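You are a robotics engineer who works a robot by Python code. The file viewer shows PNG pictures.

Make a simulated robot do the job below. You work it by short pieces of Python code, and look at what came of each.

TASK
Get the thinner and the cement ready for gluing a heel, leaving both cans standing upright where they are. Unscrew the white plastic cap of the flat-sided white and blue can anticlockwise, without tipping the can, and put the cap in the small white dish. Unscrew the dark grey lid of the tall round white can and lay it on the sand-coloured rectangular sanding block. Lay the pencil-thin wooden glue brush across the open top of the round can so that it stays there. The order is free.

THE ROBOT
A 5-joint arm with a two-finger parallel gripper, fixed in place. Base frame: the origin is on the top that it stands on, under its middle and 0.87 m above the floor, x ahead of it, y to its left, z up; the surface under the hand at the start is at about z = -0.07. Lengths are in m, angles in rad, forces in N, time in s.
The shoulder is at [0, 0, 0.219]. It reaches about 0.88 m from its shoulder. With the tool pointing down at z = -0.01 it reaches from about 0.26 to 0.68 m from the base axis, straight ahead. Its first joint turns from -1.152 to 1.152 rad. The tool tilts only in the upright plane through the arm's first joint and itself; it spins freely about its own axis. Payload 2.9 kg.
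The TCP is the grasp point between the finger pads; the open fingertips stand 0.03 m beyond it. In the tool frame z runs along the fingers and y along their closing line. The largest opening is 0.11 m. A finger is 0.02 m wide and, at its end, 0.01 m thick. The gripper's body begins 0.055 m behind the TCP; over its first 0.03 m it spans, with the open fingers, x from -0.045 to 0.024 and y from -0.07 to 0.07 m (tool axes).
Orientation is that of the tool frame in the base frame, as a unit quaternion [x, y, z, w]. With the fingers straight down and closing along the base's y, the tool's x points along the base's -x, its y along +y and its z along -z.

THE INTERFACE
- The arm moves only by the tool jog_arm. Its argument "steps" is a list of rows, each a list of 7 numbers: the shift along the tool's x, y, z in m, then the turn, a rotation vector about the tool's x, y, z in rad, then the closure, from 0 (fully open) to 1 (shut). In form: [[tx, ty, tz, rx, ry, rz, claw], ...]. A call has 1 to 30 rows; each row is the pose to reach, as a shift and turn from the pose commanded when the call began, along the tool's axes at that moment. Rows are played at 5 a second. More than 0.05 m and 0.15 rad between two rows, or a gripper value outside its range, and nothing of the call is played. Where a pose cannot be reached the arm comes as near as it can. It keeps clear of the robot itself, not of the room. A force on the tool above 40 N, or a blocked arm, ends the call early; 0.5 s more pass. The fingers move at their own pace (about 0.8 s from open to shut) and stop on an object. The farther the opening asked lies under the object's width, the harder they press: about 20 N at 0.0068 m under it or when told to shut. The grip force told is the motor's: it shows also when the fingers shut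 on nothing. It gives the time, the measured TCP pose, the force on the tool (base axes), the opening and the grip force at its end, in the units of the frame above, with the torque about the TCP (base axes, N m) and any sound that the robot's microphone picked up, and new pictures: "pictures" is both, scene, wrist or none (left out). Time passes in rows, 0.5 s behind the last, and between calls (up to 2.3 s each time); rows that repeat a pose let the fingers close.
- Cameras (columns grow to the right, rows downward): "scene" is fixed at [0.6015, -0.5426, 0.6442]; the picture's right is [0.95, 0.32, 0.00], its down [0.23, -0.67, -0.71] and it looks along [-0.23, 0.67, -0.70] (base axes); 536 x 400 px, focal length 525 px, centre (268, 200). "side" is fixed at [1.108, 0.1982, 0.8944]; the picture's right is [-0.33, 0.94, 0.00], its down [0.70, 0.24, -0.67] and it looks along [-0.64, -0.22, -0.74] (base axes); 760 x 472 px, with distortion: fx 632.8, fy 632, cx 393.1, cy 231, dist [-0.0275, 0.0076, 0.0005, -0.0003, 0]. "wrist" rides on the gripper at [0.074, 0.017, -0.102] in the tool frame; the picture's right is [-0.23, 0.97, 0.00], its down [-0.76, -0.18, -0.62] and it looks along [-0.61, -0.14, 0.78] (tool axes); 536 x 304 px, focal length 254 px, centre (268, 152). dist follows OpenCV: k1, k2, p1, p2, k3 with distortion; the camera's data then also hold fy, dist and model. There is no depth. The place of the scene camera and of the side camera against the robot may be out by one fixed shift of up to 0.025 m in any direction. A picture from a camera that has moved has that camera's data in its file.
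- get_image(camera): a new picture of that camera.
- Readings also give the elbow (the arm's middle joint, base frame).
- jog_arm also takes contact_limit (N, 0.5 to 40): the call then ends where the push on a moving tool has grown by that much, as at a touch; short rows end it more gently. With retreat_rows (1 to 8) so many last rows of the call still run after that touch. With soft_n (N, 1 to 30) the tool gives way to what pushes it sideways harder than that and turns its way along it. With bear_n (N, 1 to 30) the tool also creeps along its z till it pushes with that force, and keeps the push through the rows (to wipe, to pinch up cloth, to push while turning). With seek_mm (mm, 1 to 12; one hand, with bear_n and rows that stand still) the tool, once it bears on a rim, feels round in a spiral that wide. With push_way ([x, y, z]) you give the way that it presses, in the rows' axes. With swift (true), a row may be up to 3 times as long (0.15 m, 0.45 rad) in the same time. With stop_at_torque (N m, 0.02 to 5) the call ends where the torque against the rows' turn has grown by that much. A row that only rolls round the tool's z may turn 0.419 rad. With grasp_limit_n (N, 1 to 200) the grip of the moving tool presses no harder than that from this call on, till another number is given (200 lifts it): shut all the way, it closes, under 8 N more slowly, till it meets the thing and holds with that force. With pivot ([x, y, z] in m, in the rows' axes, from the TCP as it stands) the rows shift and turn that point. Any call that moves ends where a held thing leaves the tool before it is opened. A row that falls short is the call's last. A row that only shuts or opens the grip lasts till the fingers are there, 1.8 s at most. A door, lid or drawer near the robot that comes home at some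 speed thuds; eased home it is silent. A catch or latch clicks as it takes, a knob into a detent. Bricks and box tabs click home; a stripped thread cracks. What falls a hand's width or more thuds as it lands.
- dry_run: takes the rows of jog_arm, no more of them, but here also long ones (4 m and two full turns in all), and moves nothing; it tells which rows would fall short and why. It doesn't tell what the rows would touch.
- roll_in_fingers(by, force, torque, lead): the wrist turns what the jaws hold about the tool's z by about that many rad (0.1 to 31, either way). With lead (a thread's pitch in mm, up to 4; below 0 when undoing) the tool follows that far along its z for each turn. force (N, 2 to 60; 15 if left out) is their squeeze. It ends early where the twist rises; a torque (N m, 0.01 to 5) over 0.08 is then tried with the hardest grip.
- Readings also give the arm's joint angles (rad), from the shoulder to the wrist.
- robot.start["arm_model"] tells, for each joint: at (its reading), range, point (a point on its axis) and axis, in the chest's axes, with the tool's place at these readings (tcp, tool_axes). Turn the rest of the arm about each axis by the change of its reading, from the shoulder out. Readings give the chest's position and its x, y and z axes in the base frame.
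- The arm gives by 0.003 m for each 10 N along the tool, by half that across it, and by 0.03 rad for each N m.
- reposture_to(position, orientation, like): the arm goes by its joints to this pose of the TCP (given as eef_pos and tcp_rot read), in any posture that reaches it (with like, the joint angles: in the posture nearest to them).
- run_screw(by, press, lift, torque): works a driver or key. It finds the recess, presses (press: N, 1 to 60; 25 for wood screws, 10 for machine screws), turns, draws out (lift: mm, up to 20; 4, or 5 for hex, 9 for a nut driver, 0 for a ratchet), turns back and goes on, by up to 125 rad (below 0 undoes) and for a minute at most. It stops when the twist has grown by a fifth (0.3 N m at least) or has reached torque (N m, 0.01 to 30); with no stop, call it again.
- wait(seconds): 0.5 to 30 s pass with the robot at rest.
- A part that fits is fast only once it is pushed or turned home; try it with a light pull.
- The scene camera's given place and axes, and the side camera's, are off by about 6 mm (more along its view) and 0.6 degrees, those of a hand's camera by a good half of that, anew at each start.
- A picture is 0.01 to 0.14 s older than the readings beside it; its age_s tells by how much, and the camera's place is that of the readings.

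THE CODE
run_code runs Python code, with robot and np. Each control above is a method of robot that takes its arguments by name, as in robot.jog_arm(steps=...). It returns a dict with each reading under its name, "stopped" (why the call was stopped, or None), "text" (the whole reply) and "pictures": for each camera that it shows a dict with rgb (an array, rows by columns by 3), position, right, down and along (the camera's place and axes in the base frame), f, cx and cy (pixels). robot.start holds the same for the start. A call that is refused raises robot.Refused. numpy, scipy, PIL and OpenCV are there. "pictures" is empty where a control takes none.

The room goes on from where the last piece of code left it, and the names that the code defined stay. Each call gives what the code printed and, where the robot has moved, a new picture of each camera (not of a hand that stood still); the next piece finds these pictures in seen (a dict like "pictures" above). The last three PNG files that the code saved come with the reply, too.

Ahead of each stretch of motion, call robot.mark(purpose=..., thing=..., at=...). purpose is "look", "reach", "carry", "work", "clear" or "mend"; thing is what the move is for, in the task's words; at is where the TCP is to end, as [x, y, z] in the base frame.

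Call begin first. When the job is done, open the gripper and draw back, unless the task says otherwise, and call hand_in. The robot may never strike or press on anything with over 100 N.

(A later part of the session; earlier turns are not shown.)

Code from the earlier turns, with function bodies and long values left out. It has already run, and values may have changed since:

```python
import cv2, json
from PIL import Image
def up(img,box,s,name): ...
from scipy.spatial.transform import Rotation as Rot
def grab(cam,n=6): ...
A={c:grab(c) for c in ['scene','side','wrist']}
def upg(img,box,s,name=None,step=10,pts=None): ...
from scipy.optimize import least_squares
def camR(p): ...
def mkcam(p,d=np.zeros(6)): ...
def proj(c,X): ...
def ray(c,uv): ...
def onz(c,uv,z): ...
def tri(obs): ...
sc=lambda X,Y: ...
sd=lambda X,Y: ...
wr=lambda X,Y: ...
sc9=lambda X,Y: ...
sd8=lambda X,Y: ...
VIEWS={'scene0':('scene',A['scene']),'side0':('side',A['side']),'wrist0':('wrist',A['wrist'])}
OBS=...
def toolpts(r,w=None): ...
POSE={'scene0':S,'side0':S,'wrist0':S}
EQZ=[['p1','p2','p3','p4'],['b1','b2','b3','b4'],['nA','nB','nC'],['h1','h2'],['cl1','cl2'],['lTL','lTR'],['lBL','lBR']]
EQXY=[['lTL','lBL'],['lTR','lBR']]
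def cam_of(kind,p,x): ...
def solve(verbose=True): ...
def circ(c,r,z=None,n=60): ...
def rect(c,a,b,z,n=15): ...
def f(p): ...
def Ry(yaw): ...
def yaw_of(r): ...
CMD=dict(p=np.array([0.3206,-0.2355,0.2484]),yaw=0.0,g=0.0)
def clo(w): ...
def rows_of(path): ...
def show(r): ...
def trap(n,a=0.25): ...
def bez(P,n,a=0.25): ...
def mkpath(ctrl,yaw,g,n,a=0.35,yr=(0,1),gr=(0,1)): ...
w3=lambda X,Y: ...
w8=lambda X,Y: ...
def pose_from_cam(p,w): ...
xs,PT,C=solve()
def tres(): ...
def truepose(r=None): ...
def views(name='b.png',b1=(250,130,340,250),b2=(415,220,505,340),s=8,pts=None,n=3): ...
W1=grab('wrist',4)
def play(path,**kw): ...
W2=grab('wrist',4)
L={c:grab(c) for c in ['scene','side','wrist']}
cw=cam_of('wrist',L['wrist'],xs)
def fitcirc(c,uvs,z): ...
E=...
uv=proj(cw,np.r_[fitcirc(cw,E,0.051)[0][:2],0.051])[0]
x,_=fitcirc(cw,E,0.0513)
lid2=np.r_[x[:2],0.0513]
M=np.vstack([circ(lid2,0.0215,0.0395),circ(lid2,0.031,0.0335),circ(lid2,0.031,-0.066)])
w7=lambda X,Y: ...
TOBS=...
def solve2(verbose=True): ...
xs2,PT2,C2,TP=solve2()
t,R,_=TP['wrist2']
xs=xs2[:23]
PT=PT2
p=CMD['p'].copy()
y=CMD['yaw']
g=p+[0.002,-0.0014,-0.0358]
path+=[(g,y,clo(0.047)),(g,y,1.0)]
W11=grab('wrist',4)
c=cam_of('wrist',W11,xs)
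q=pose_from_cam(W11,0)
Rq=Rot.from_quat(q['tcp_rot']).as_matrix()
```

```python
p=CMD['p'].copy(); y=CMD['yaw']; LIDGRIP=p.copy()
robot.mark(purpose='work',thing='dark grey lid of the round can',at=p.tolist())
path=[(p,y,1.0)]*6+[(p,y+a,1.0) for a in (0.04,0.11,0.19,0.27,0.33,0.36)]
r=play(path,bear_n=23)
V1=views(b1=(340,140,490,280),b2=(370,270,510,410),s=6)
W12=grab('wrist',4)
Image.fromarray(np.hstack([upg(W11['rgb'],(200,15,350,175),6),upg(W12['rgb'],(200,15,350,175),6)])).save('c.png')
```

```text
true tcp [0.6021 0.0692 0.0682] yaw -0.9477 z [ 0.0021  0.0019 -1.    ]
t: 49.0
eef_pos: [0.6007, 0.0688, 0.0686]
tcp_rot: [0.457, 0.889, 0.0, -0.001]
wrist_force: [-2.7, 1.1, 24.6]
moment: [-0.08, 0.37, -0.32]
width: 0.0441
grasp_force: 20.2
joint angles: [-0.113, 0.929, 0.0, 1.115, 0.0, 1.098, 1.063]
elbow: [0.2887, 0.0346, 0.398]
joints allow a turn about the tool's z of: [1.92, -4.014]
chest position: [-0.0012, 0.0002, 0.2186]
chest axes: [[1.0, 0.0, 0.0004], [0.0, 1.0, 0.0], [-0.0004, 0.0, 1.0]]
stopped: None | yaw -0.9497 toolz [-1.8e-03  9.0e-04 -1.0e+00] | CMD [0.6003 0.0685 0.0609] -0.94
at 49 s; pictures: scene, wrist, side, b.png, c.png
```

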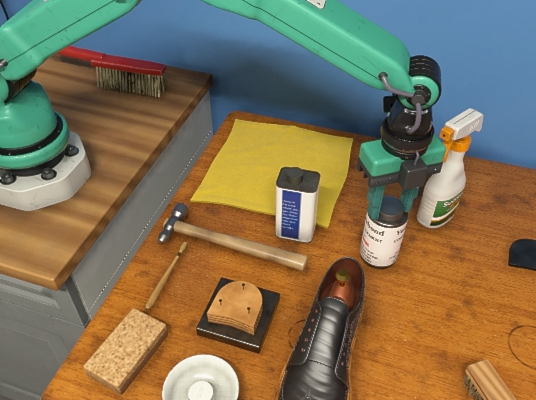

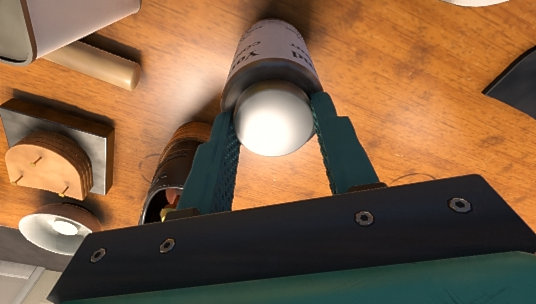

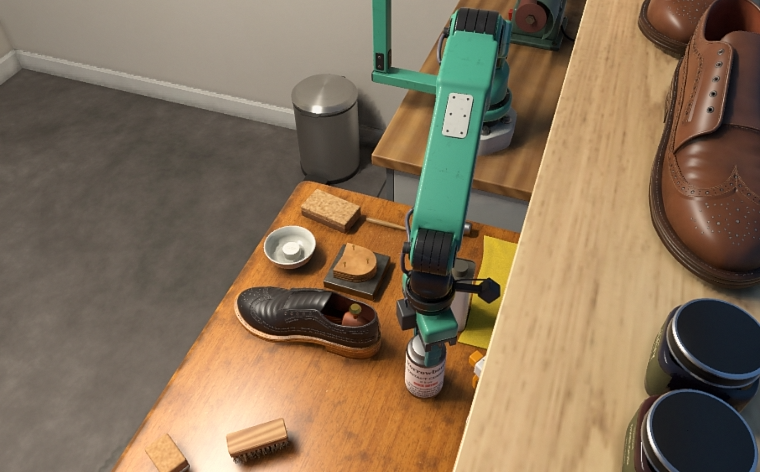

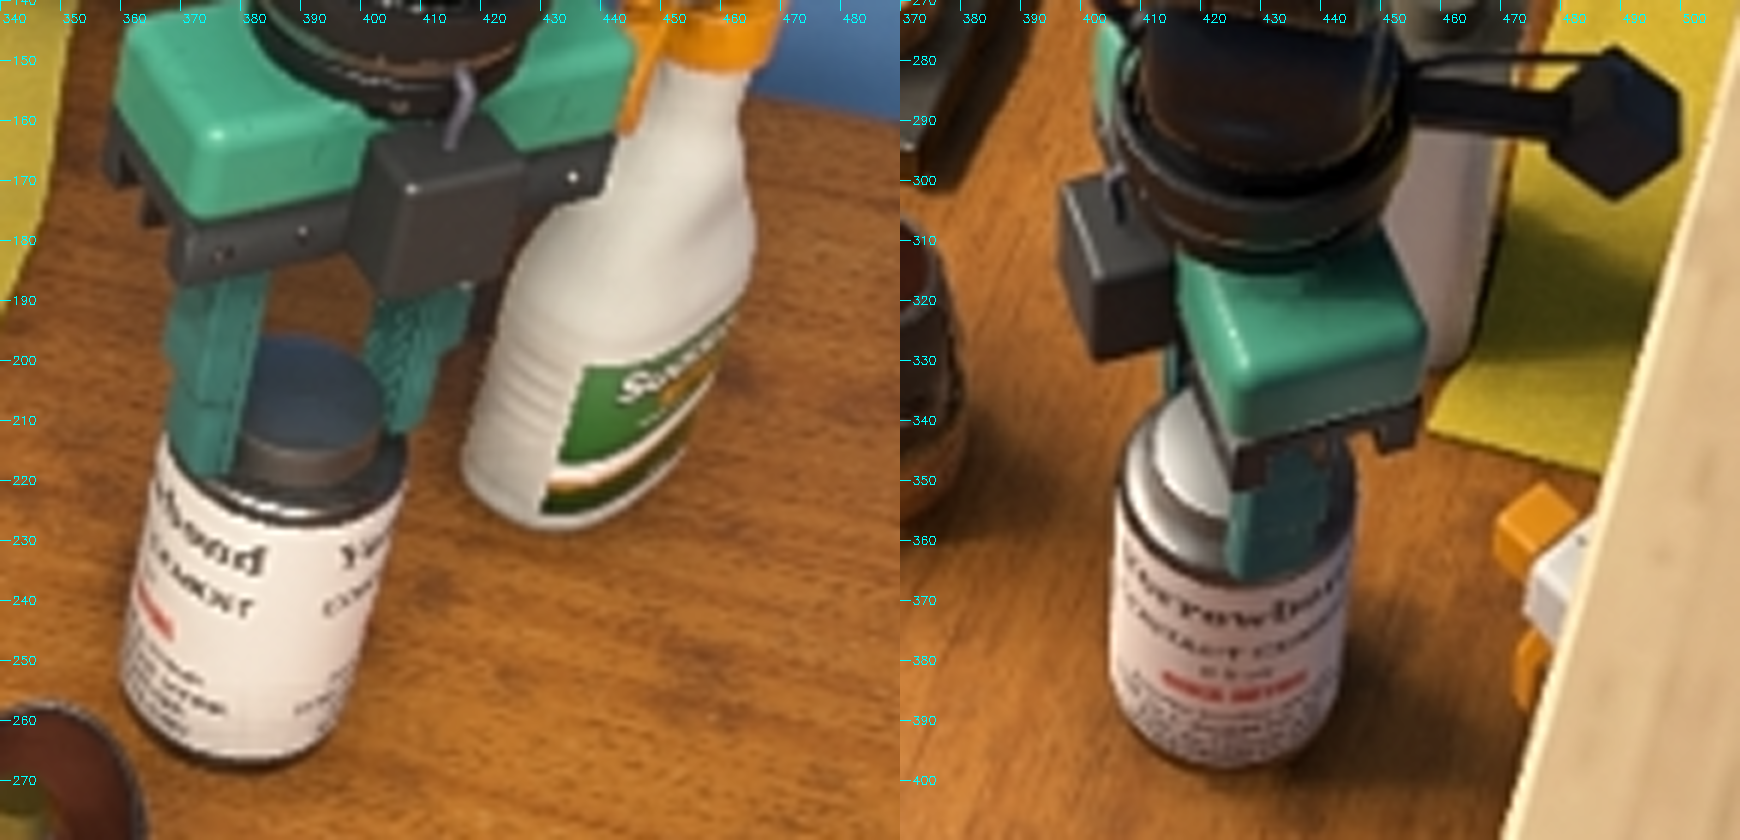

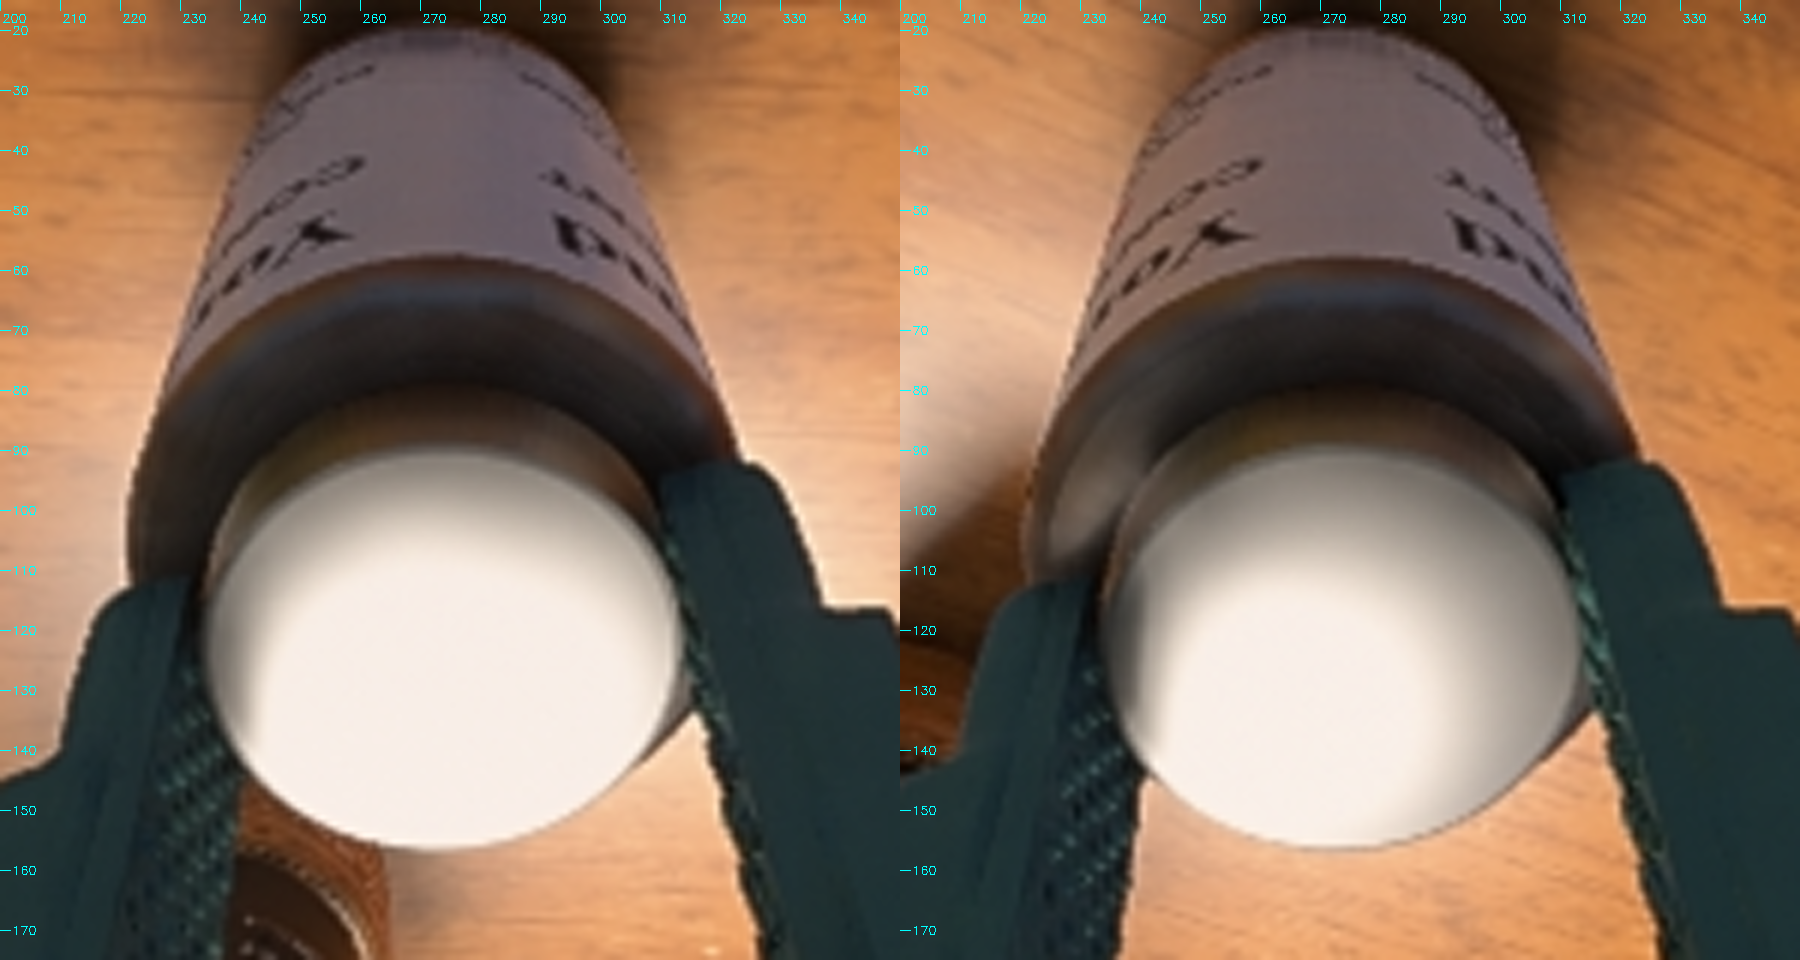

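```python
p=CMD['p'].copy(); y=CMD['yaw']
path=[(p,y,1.0)]*4+[(p,y+a,1.0) for a in (0.04,0.08,0.11)]
r=play(path,bear_n=30)
V2=views(b1=(340,140,490,280),b2=(370,270,510,410),s=6)
W13=grab('wrist',4)
Image.fromarray(np.hstack([upg(W12['rgb'],(200,15,350,175),6),upg(W13['rgb'],(200,15,350,175),6)])).save('c.png')
```

```text
true tcp [0.6022 0.0706 0.0691] yaw -0.8469 z [ 2.0e-04  1.1e-03 -1.0e+00]
t: 50.9
eef_pos: [0.6033, 0.0697, 0.0694]
tcp_rot: [0.411, 0.912, 0.0, 0.0]
wrist_force: [-3.4, -1.0, 29.9]
moment: [-0.27, 0.45, -0.41]
width: 0.0441
grasp_force: 19.9
joint angles: [-0.113, 0.93, 0.0, 1.112, 0.0, 1.1, 0.962]
elbow: [0.2887, 0.0346, 0.398]
joints allow a turn about the tool's z of: [1.92, -3.84]
chest position: [-0.0012, 0.0002, 0.2186]
chest axes: [[1.0, 0.0, 0.0004], [0.0, 1.0, 0.0], [-0.0004, 0.0, 1.0]]
stopped: None | yaw -0.8468 toolz [ 0.  0. -1.] | CMD [0.6003 0.0685 0.0602] -0.83
at 51 s; pictures: scene, wrist, side, b.png, c.png
```

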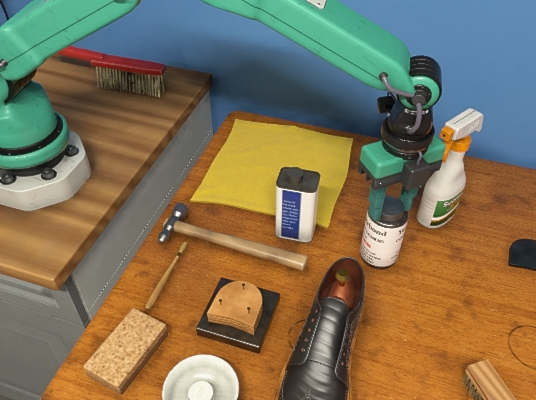

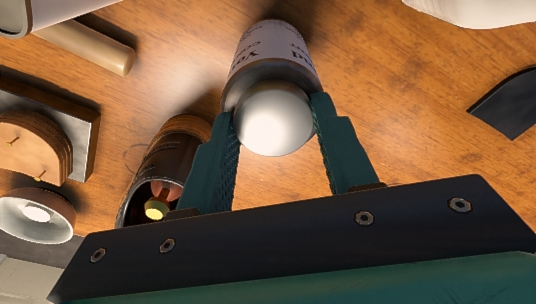

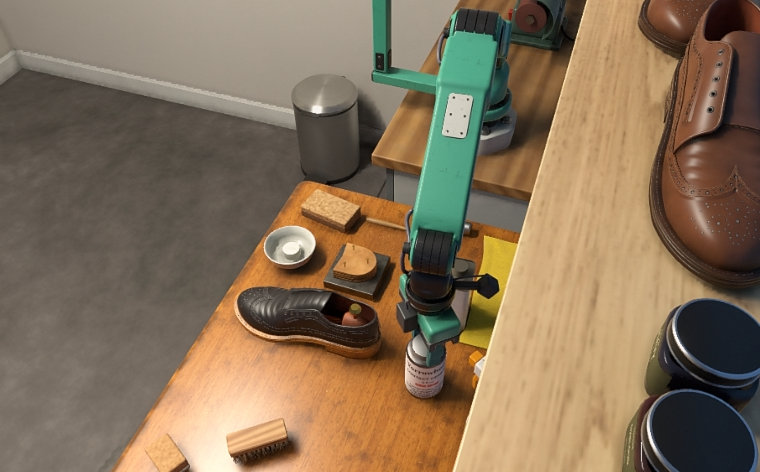

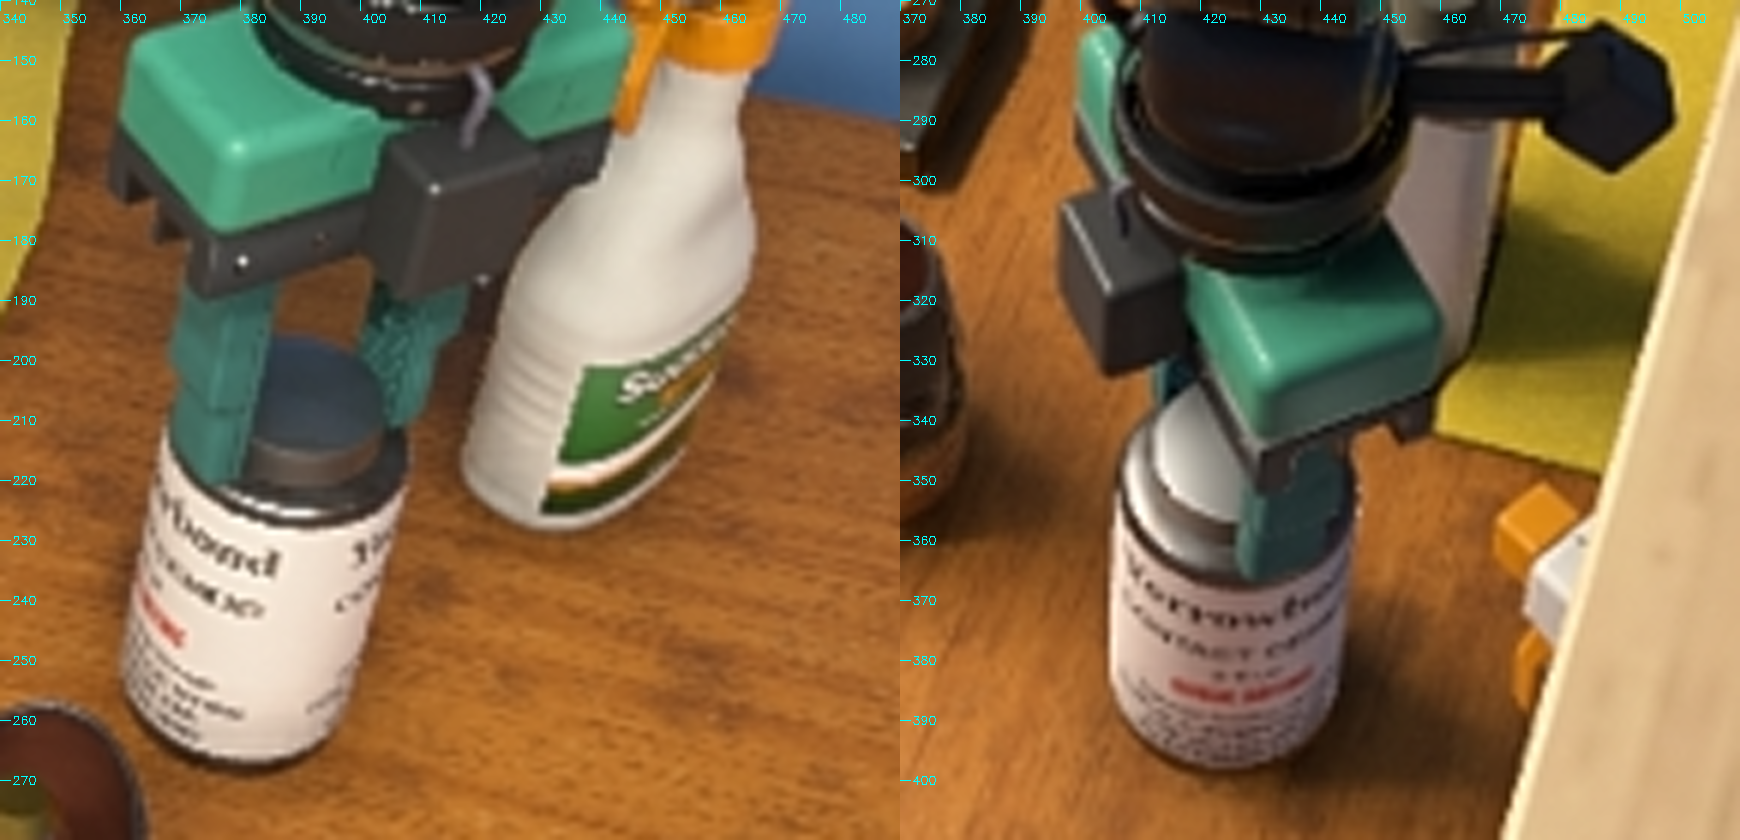

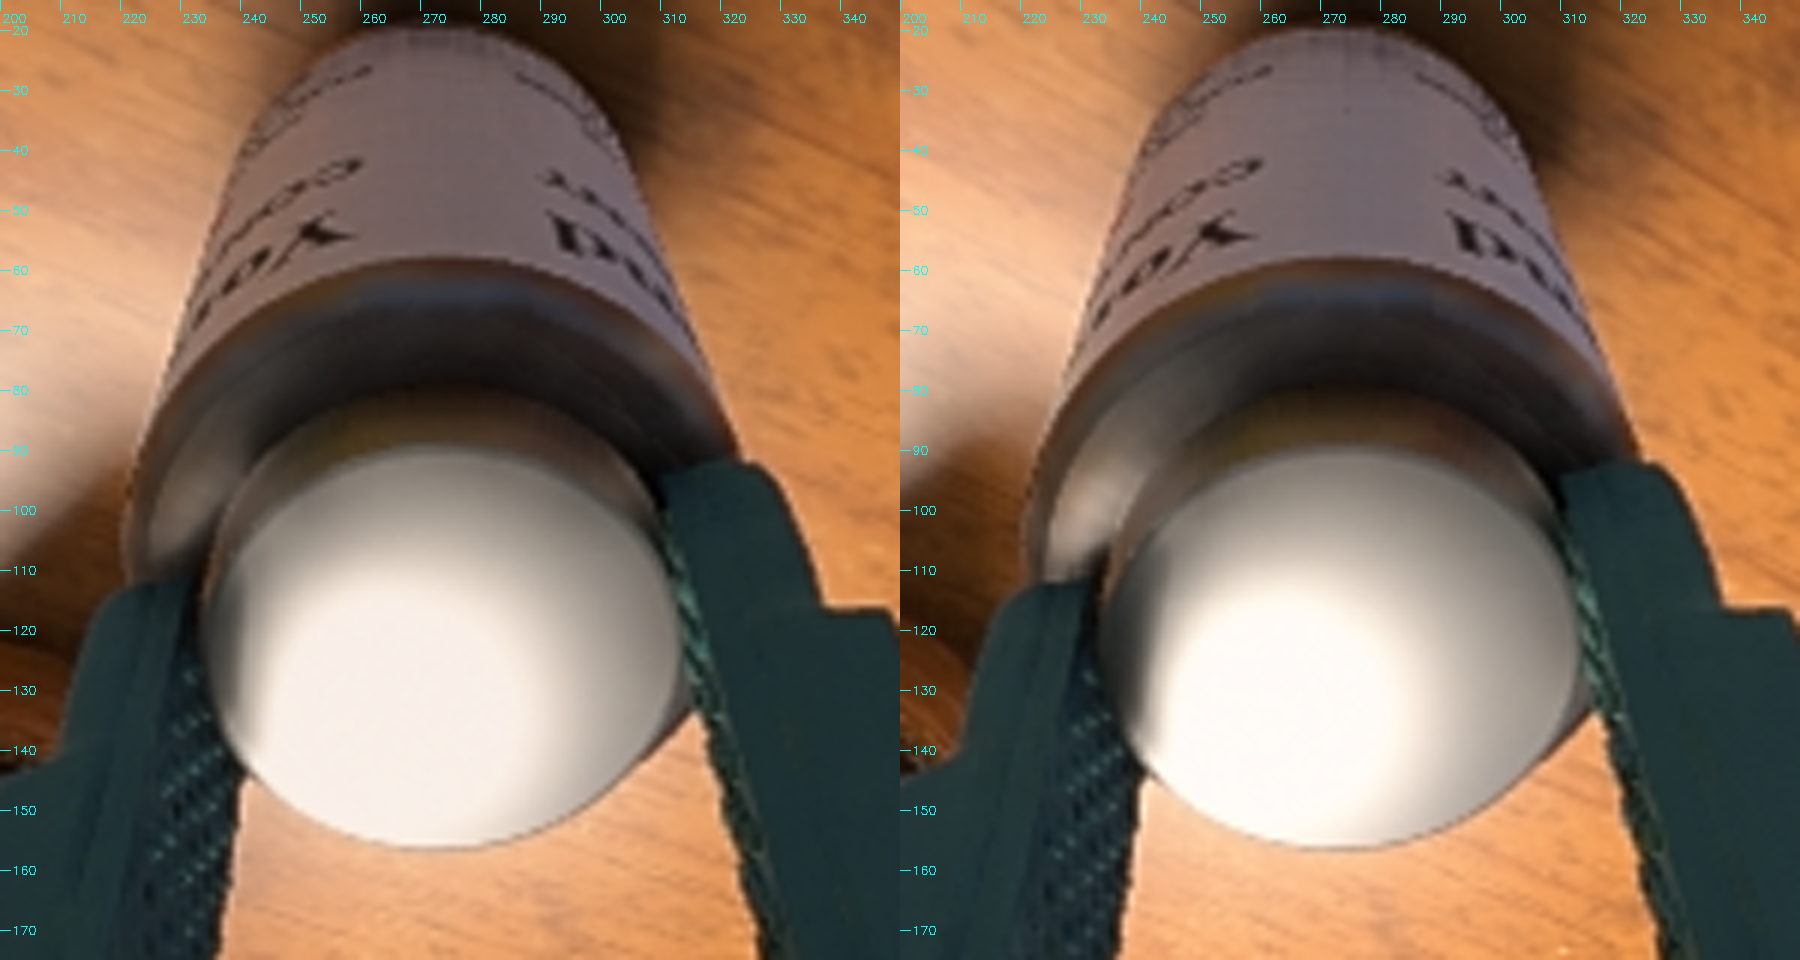

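```python
p=CMD['p'].copy(); y=CMD['yaw']
robot.mark(purpose='mend',thing='round can, turned along with its lid',at=LIDGRIP.tolist())
path=[(p,y,1.0)]*5+[(p,y-a,1.0) for a in 0.55*trap(5,0.25)]
r=play(path,bear_n=4)
robot.mark(purpose='work',thing='dark grey lid of the round can',at=LIDGRIP.tolist())
p=CMD['p'].copy(); y=CMD['yaw']
r=play([(p,y,1.0)]*8,bear_n=30)
V3=views(b1=(340,140,490,280),b2=(370,270,510,410),s=6)
W14=grab('wrist',4)
Image.fromarray(np.hstack([upg(W13['rgb'],(200,15,350,175),6),upg(W14['rgb'],(200,15,350,175),6)])).save('c.png')
```

```text
true tcp [0.6    0.0678 0.0681] yaw -1.3749 z [ 8.e-04 -8.e-04 -1.e+00]
t: 53.5
eef_pos: [0.6, 0.0684, 0.0696]
tcp_rot: [0.635, 0.773, 0.0, 0.0]
wrist_force: [-0.7, 1.0, 4.1]
moment: [0.04, 0.05, 0.05]
width: 0.0441
grasp_force: 19.9
joint angles: [-0.113, 0.923, 0.0, 1.126, 0.0, 1.093, 1.491]
elbow: [0.2866, 0.0327, 0.4041]
joints allow a turn about the tool's z of: [1.396, -4.363]
chest position: [-0.0011, 0.0002, 0.2186]
chest axes: [[1.0, 0.0, 0.0001], [0.0, 1.0, 0.0], [-0.0001, 0.0, 1.0]]
stopped: None | yaw -1.3754 toolz [ 0.  0. -1.] | CMD [0.6003 0.0685 0.0668] -1.38
true tcp [0.6005 0.0678 0.0694] yaw -1.3769 z [-2.2e-03  5.0e-04 -1.0e+00]
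t: 55.3
eef_pos: [0.6002, 0.0685, 0.0696]
tcp_rot: [0.635, 0.773, 0.0, -0.001]
wrist_force: [-9.1, 0.0, 32.0]
mean force: [-7.2, -0.53, 24.58]
moment: [-0.24, 0.44, -0.02]
width: 0.0441
grasp_force: 20.1
joint angles: [-0.113, 0.925, 0.0, 1.122, 0.0, 1.096, 1.492]
elbow: [0.2848, 0.0338, 0.4003]
joints allow a turn about the tool's z of: [1.396, -4.363]
chest position: [-0.0012, 0.0002, 0.2186]
chest axes: [[1.0, 0.0, 0.0005], [0.0, 1.0, 0.0], [-0.0005, 0.0, 1.0]]
stopped: None | yaw -1.3754 toolz [-0.0015  0.0013 -1.    ] | CMD [0.6003 0.0685 0.062 ] -1.38
at 55 s; pictures: scene, wrist, side, b.png, c.png
```

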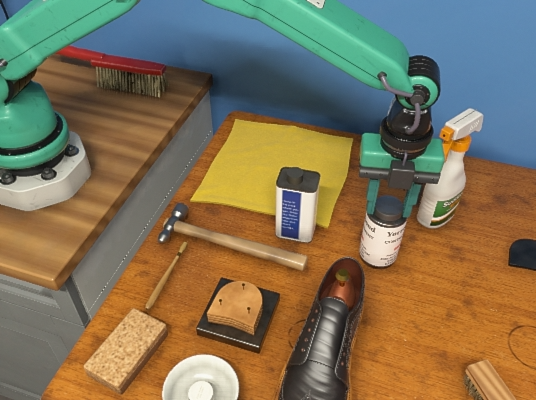

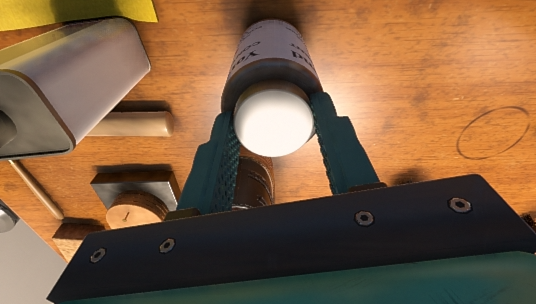

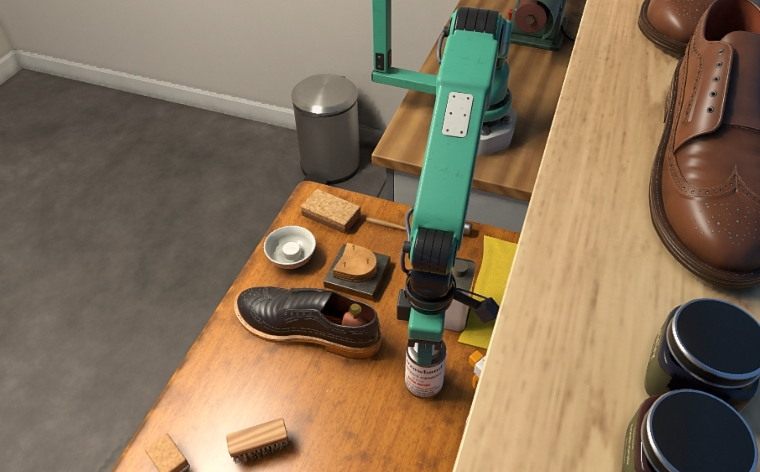

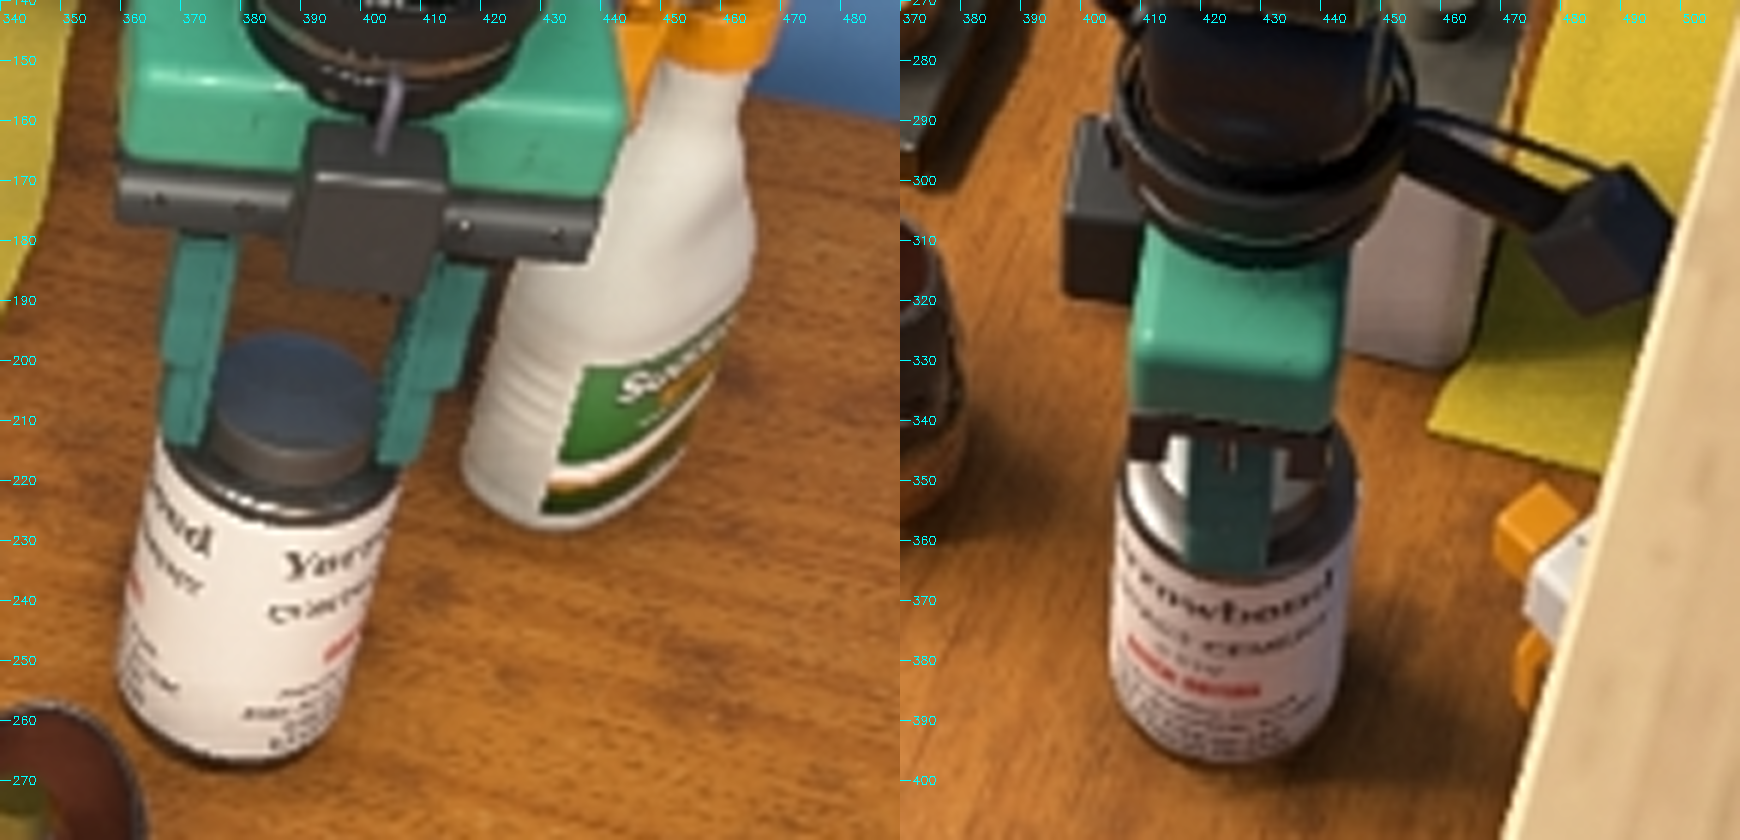

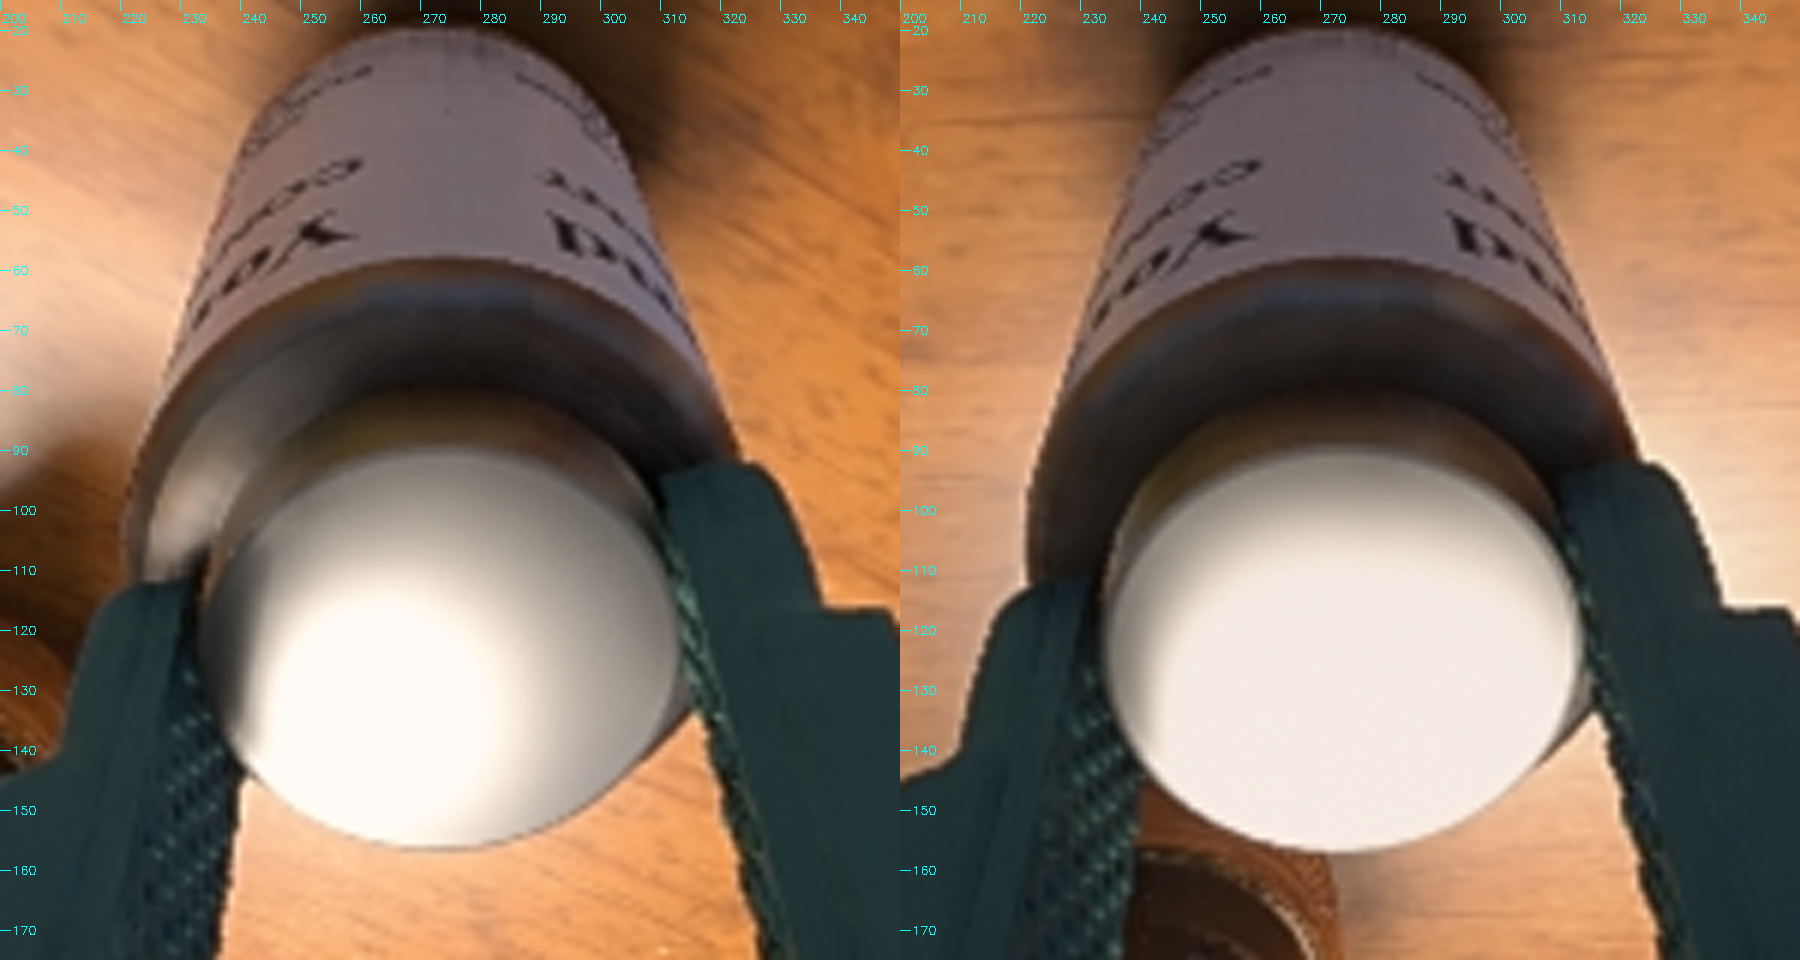

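```python
p=CMD['p'].copy(); y=CMD['yaw']; q=p+[-0.003,-0.0003,-0.0022]
r=play([((p+q)/2,y,1.0),(q,y,1.0)])
```

```text
true tcp [0.6002 0.0677 0.0693] yaw -1.3769 z [-1.e-04  7.e-04 -1.e+00]
t: 55.9
eef_pos: [0.6, 0.0684, 0.0696]
tcp_rot: [0.635, 0.773, 0.0, 0.0]
wrist_force: [-1.8, -2.0, 33.2]
moment: [-0.11, 0.58, 0.03]
width: 0.0441
grasp_force: 19.6
joint angles: [-0.113, 0.923, 0.0, 1.126, 0.0, 1.093, 1.491]
elbow: [0.2872, 0.0313, 0.4042]
joints allow a turn about the tool's z of: [1.396, -4.363]
chest position: [-0.0012, 0.0002, 0.2186]
chest axes: [[1.0, 0.0, 0.0005], [0.0, 1.0, 0.0001], [-0.0005, -0.0001, 1.0]]
stopped: None | yaw -1.3754 toolz [ 0.  0. -1.] | CMD [0.5973 0.0682 0.0598] -1.38
at 56 s; pictures: scene, wrist, side
```

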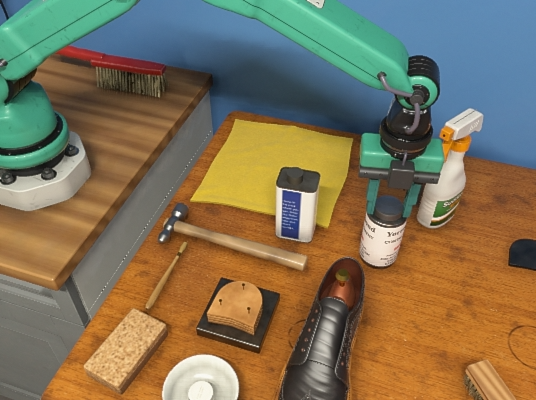

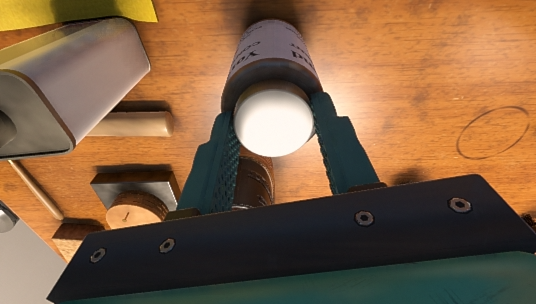

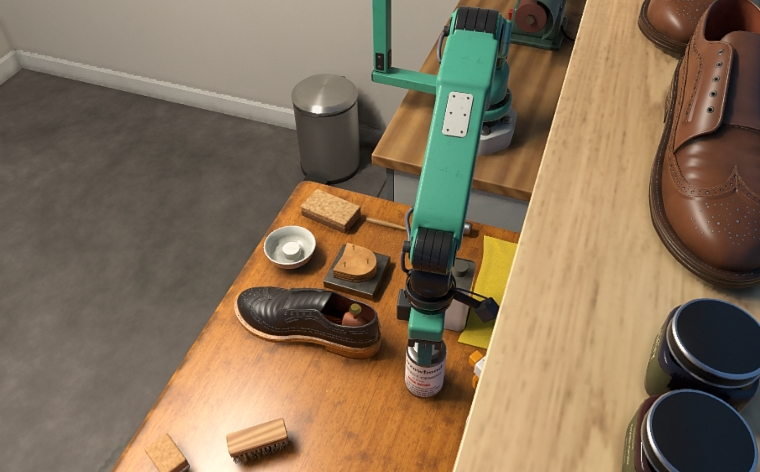

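```python
p=CMD['p'].copy(); y=CMD['yaw']; q=p+[-0.0003,0,-0.0014]
r=play([(q,y,1.0),(q,y+0.01,1.0)]+[(q,y+a,1.0) for a in (0.05,0.10,0.15,0.2)])
V4=views(b1=(340,140,490,280),b2=(370,270,510,410),s=6)
W15=grab('wrist',4)
Image.fromarray(np.hstack([upg(W14['rgb'],(200,15,350,175),6),upg(W15['rgb'],(200,15,350,175),6)])).save('c.png')
```

```text
true tcp [0.5998 0.069  0.0691] yaw -1.1926 z [-0.0011  0.0011 -1.    ]
t: 57.5
eef_pos: [0.5994, 0.0706, 0.0694]
tcp_rot: [0.562, 0.827, -0.001, 0.0]
wrist_force: [-4.0, 1.3, 35.1]
moment: [-0.12, 0.56, -0.44]
width: 0.0441
grasp_force: 20.4
joint angles: [-0.115, 0.922, 0.0, 1.129, 0.0, 1.091, 1.309]
elbow: [0.2872, 0.0313, 0.4042]
joints allow a turn about the tool's z of: [1.571, -4.189]
chest position: [-0.0012, 0.0002, 0.2186]
chest axes: [[1.0, 0.0, 0.0005], [0.0, 1.0, 0.0001], [-0.0005, -0.0001, 1.0]]
stopped: None | yaw -1.1938 toolz [-0.0011 -0.0017 -1.    ] | CMD [0.597  0.0682 0.0584] -1.18
at 57 s; pictures: scene, wrist, side, b.png, c.png
```

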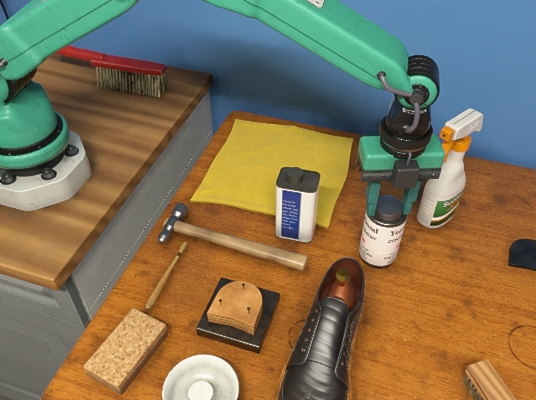

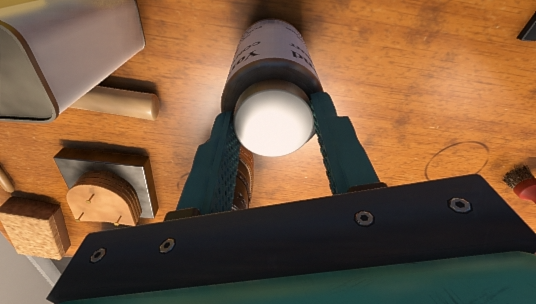

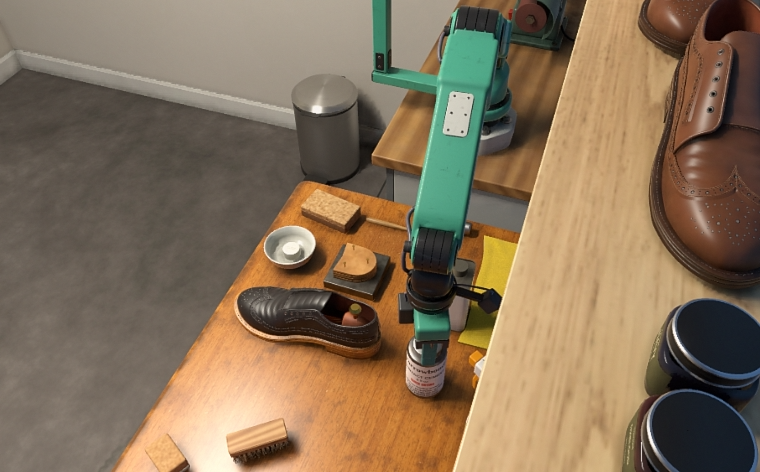

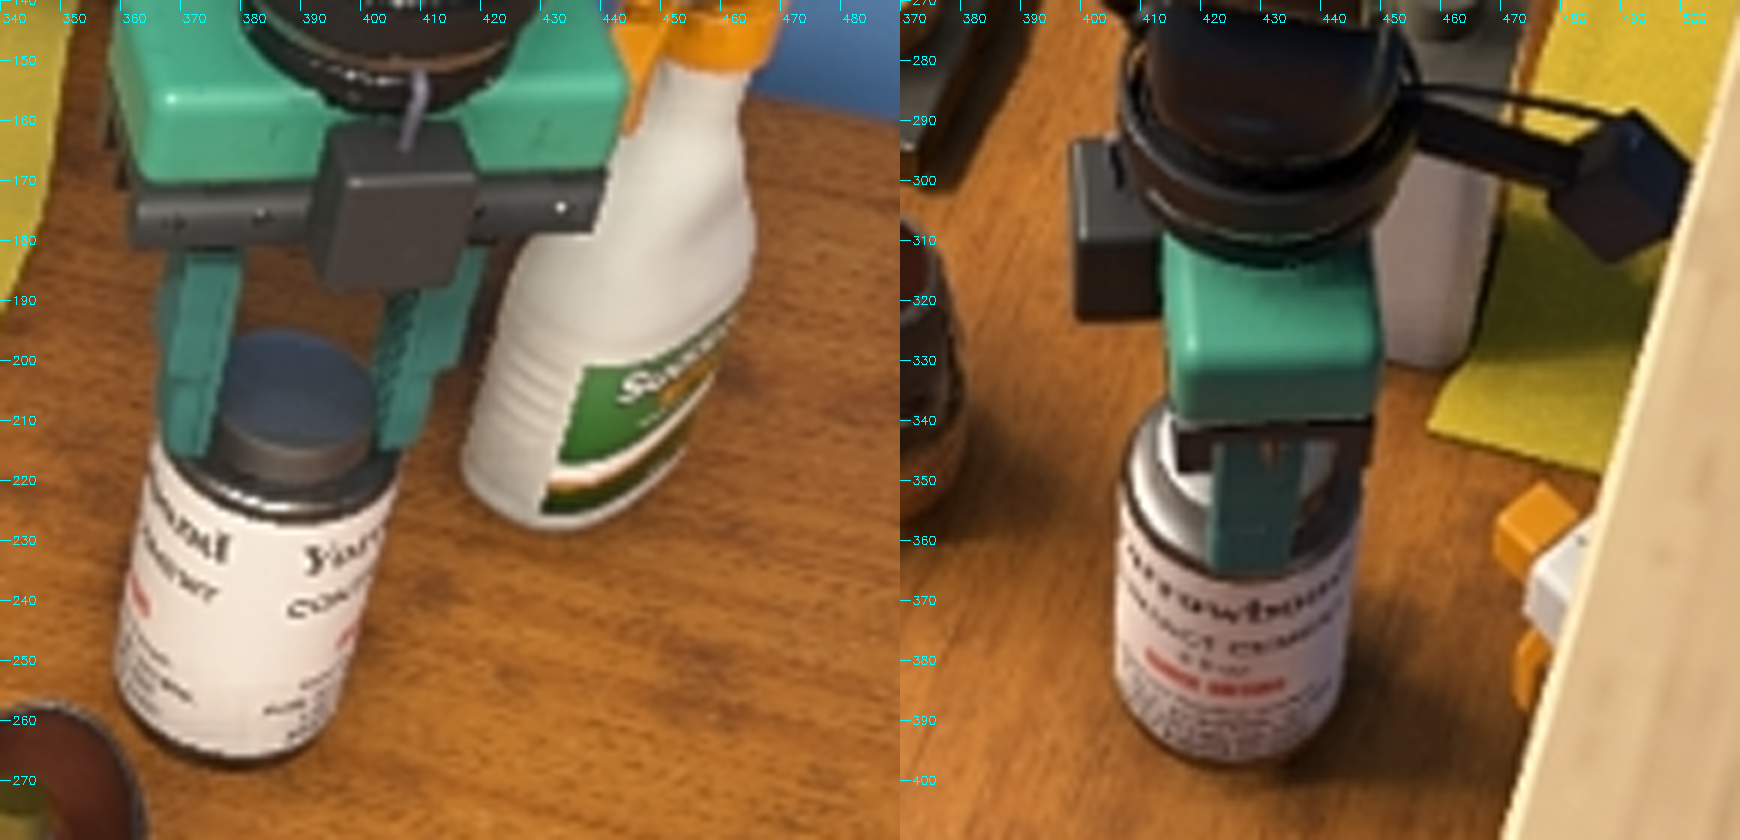

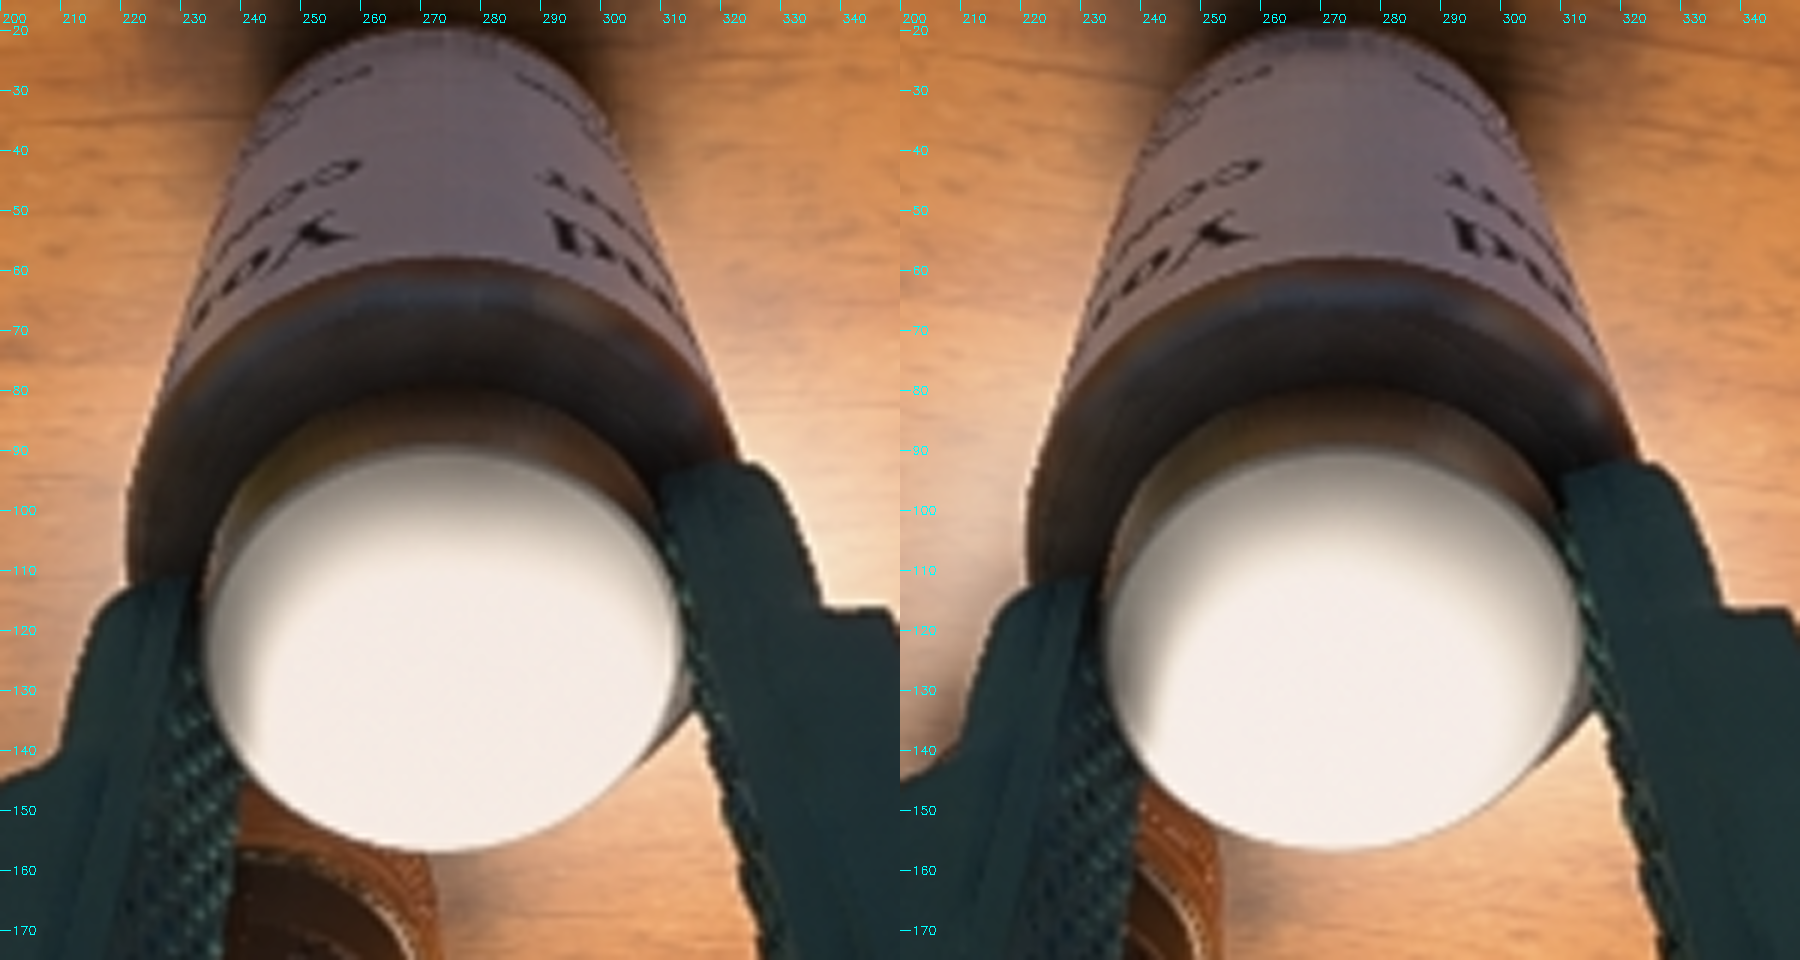

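```python
def shift(a,b,box):
    x0,y0,x1,y1=box
    f_=lambda im: cv2.cvtColor(im,cv2.COLOR_RGB2GRAY).astype(np.float32)
    A_=f_(a)[y0:y1,x0:x1].copy(); M=np.float32([[1,0,x0],[0,1,y0]])
    _,M=cv2.findTransformECC(A_,f_(b),M,cv2.MOTION_TRANSLATION,(3,100,1e-6),None,1)
    return (M[:,2]-[x0,y0]).round(2)
for W in (W12,W13,W14,W15):
    print(shift(W11['rgb'],W['rgb'],(244,38,264,58)),shift(W11['rgb'],W['rgb'],(287,40,303,59)))
print(shift(W1['rgb'],W2['rgb'],(260,112,286,146)))
c=cam_of('wrist',W15,xs); q=pose_from_cam(W15,0); Rq=Rot.from_quat(q['tcp_rot']).as_matrix()
def gam(im): return (255*(im/255.)**0.55).astype(np.uint8)
upg(gam(W15['rgb']),(205,45,345,165),11,'c.png',pts=proj(c,q['eef_pos']+np.vstack([circ([0,0,0.0195],0.0218),circ([0,0,0.030],0.022)])@Rq.T));
a=grab('scene',12); b=grab('side',12)
Image.fromarray(np.hstack([upg(gam(a['rgb']),(358,185,418,240),15),upg(gam(A['scene']['rgb']),(358,185,418,240),15)])).save('b.png')
```

```text
[-0.22  0.16] [-0.29  0.19]
[-0.19  0.17] [-0.26  0.22]
[-0.37  0.26] [-0.41  0.16]
[-0.29  0.27] [-0.38  0.21]
[ 0.8  -0.17]
at 57 s; pictures: c.png, b.png
```

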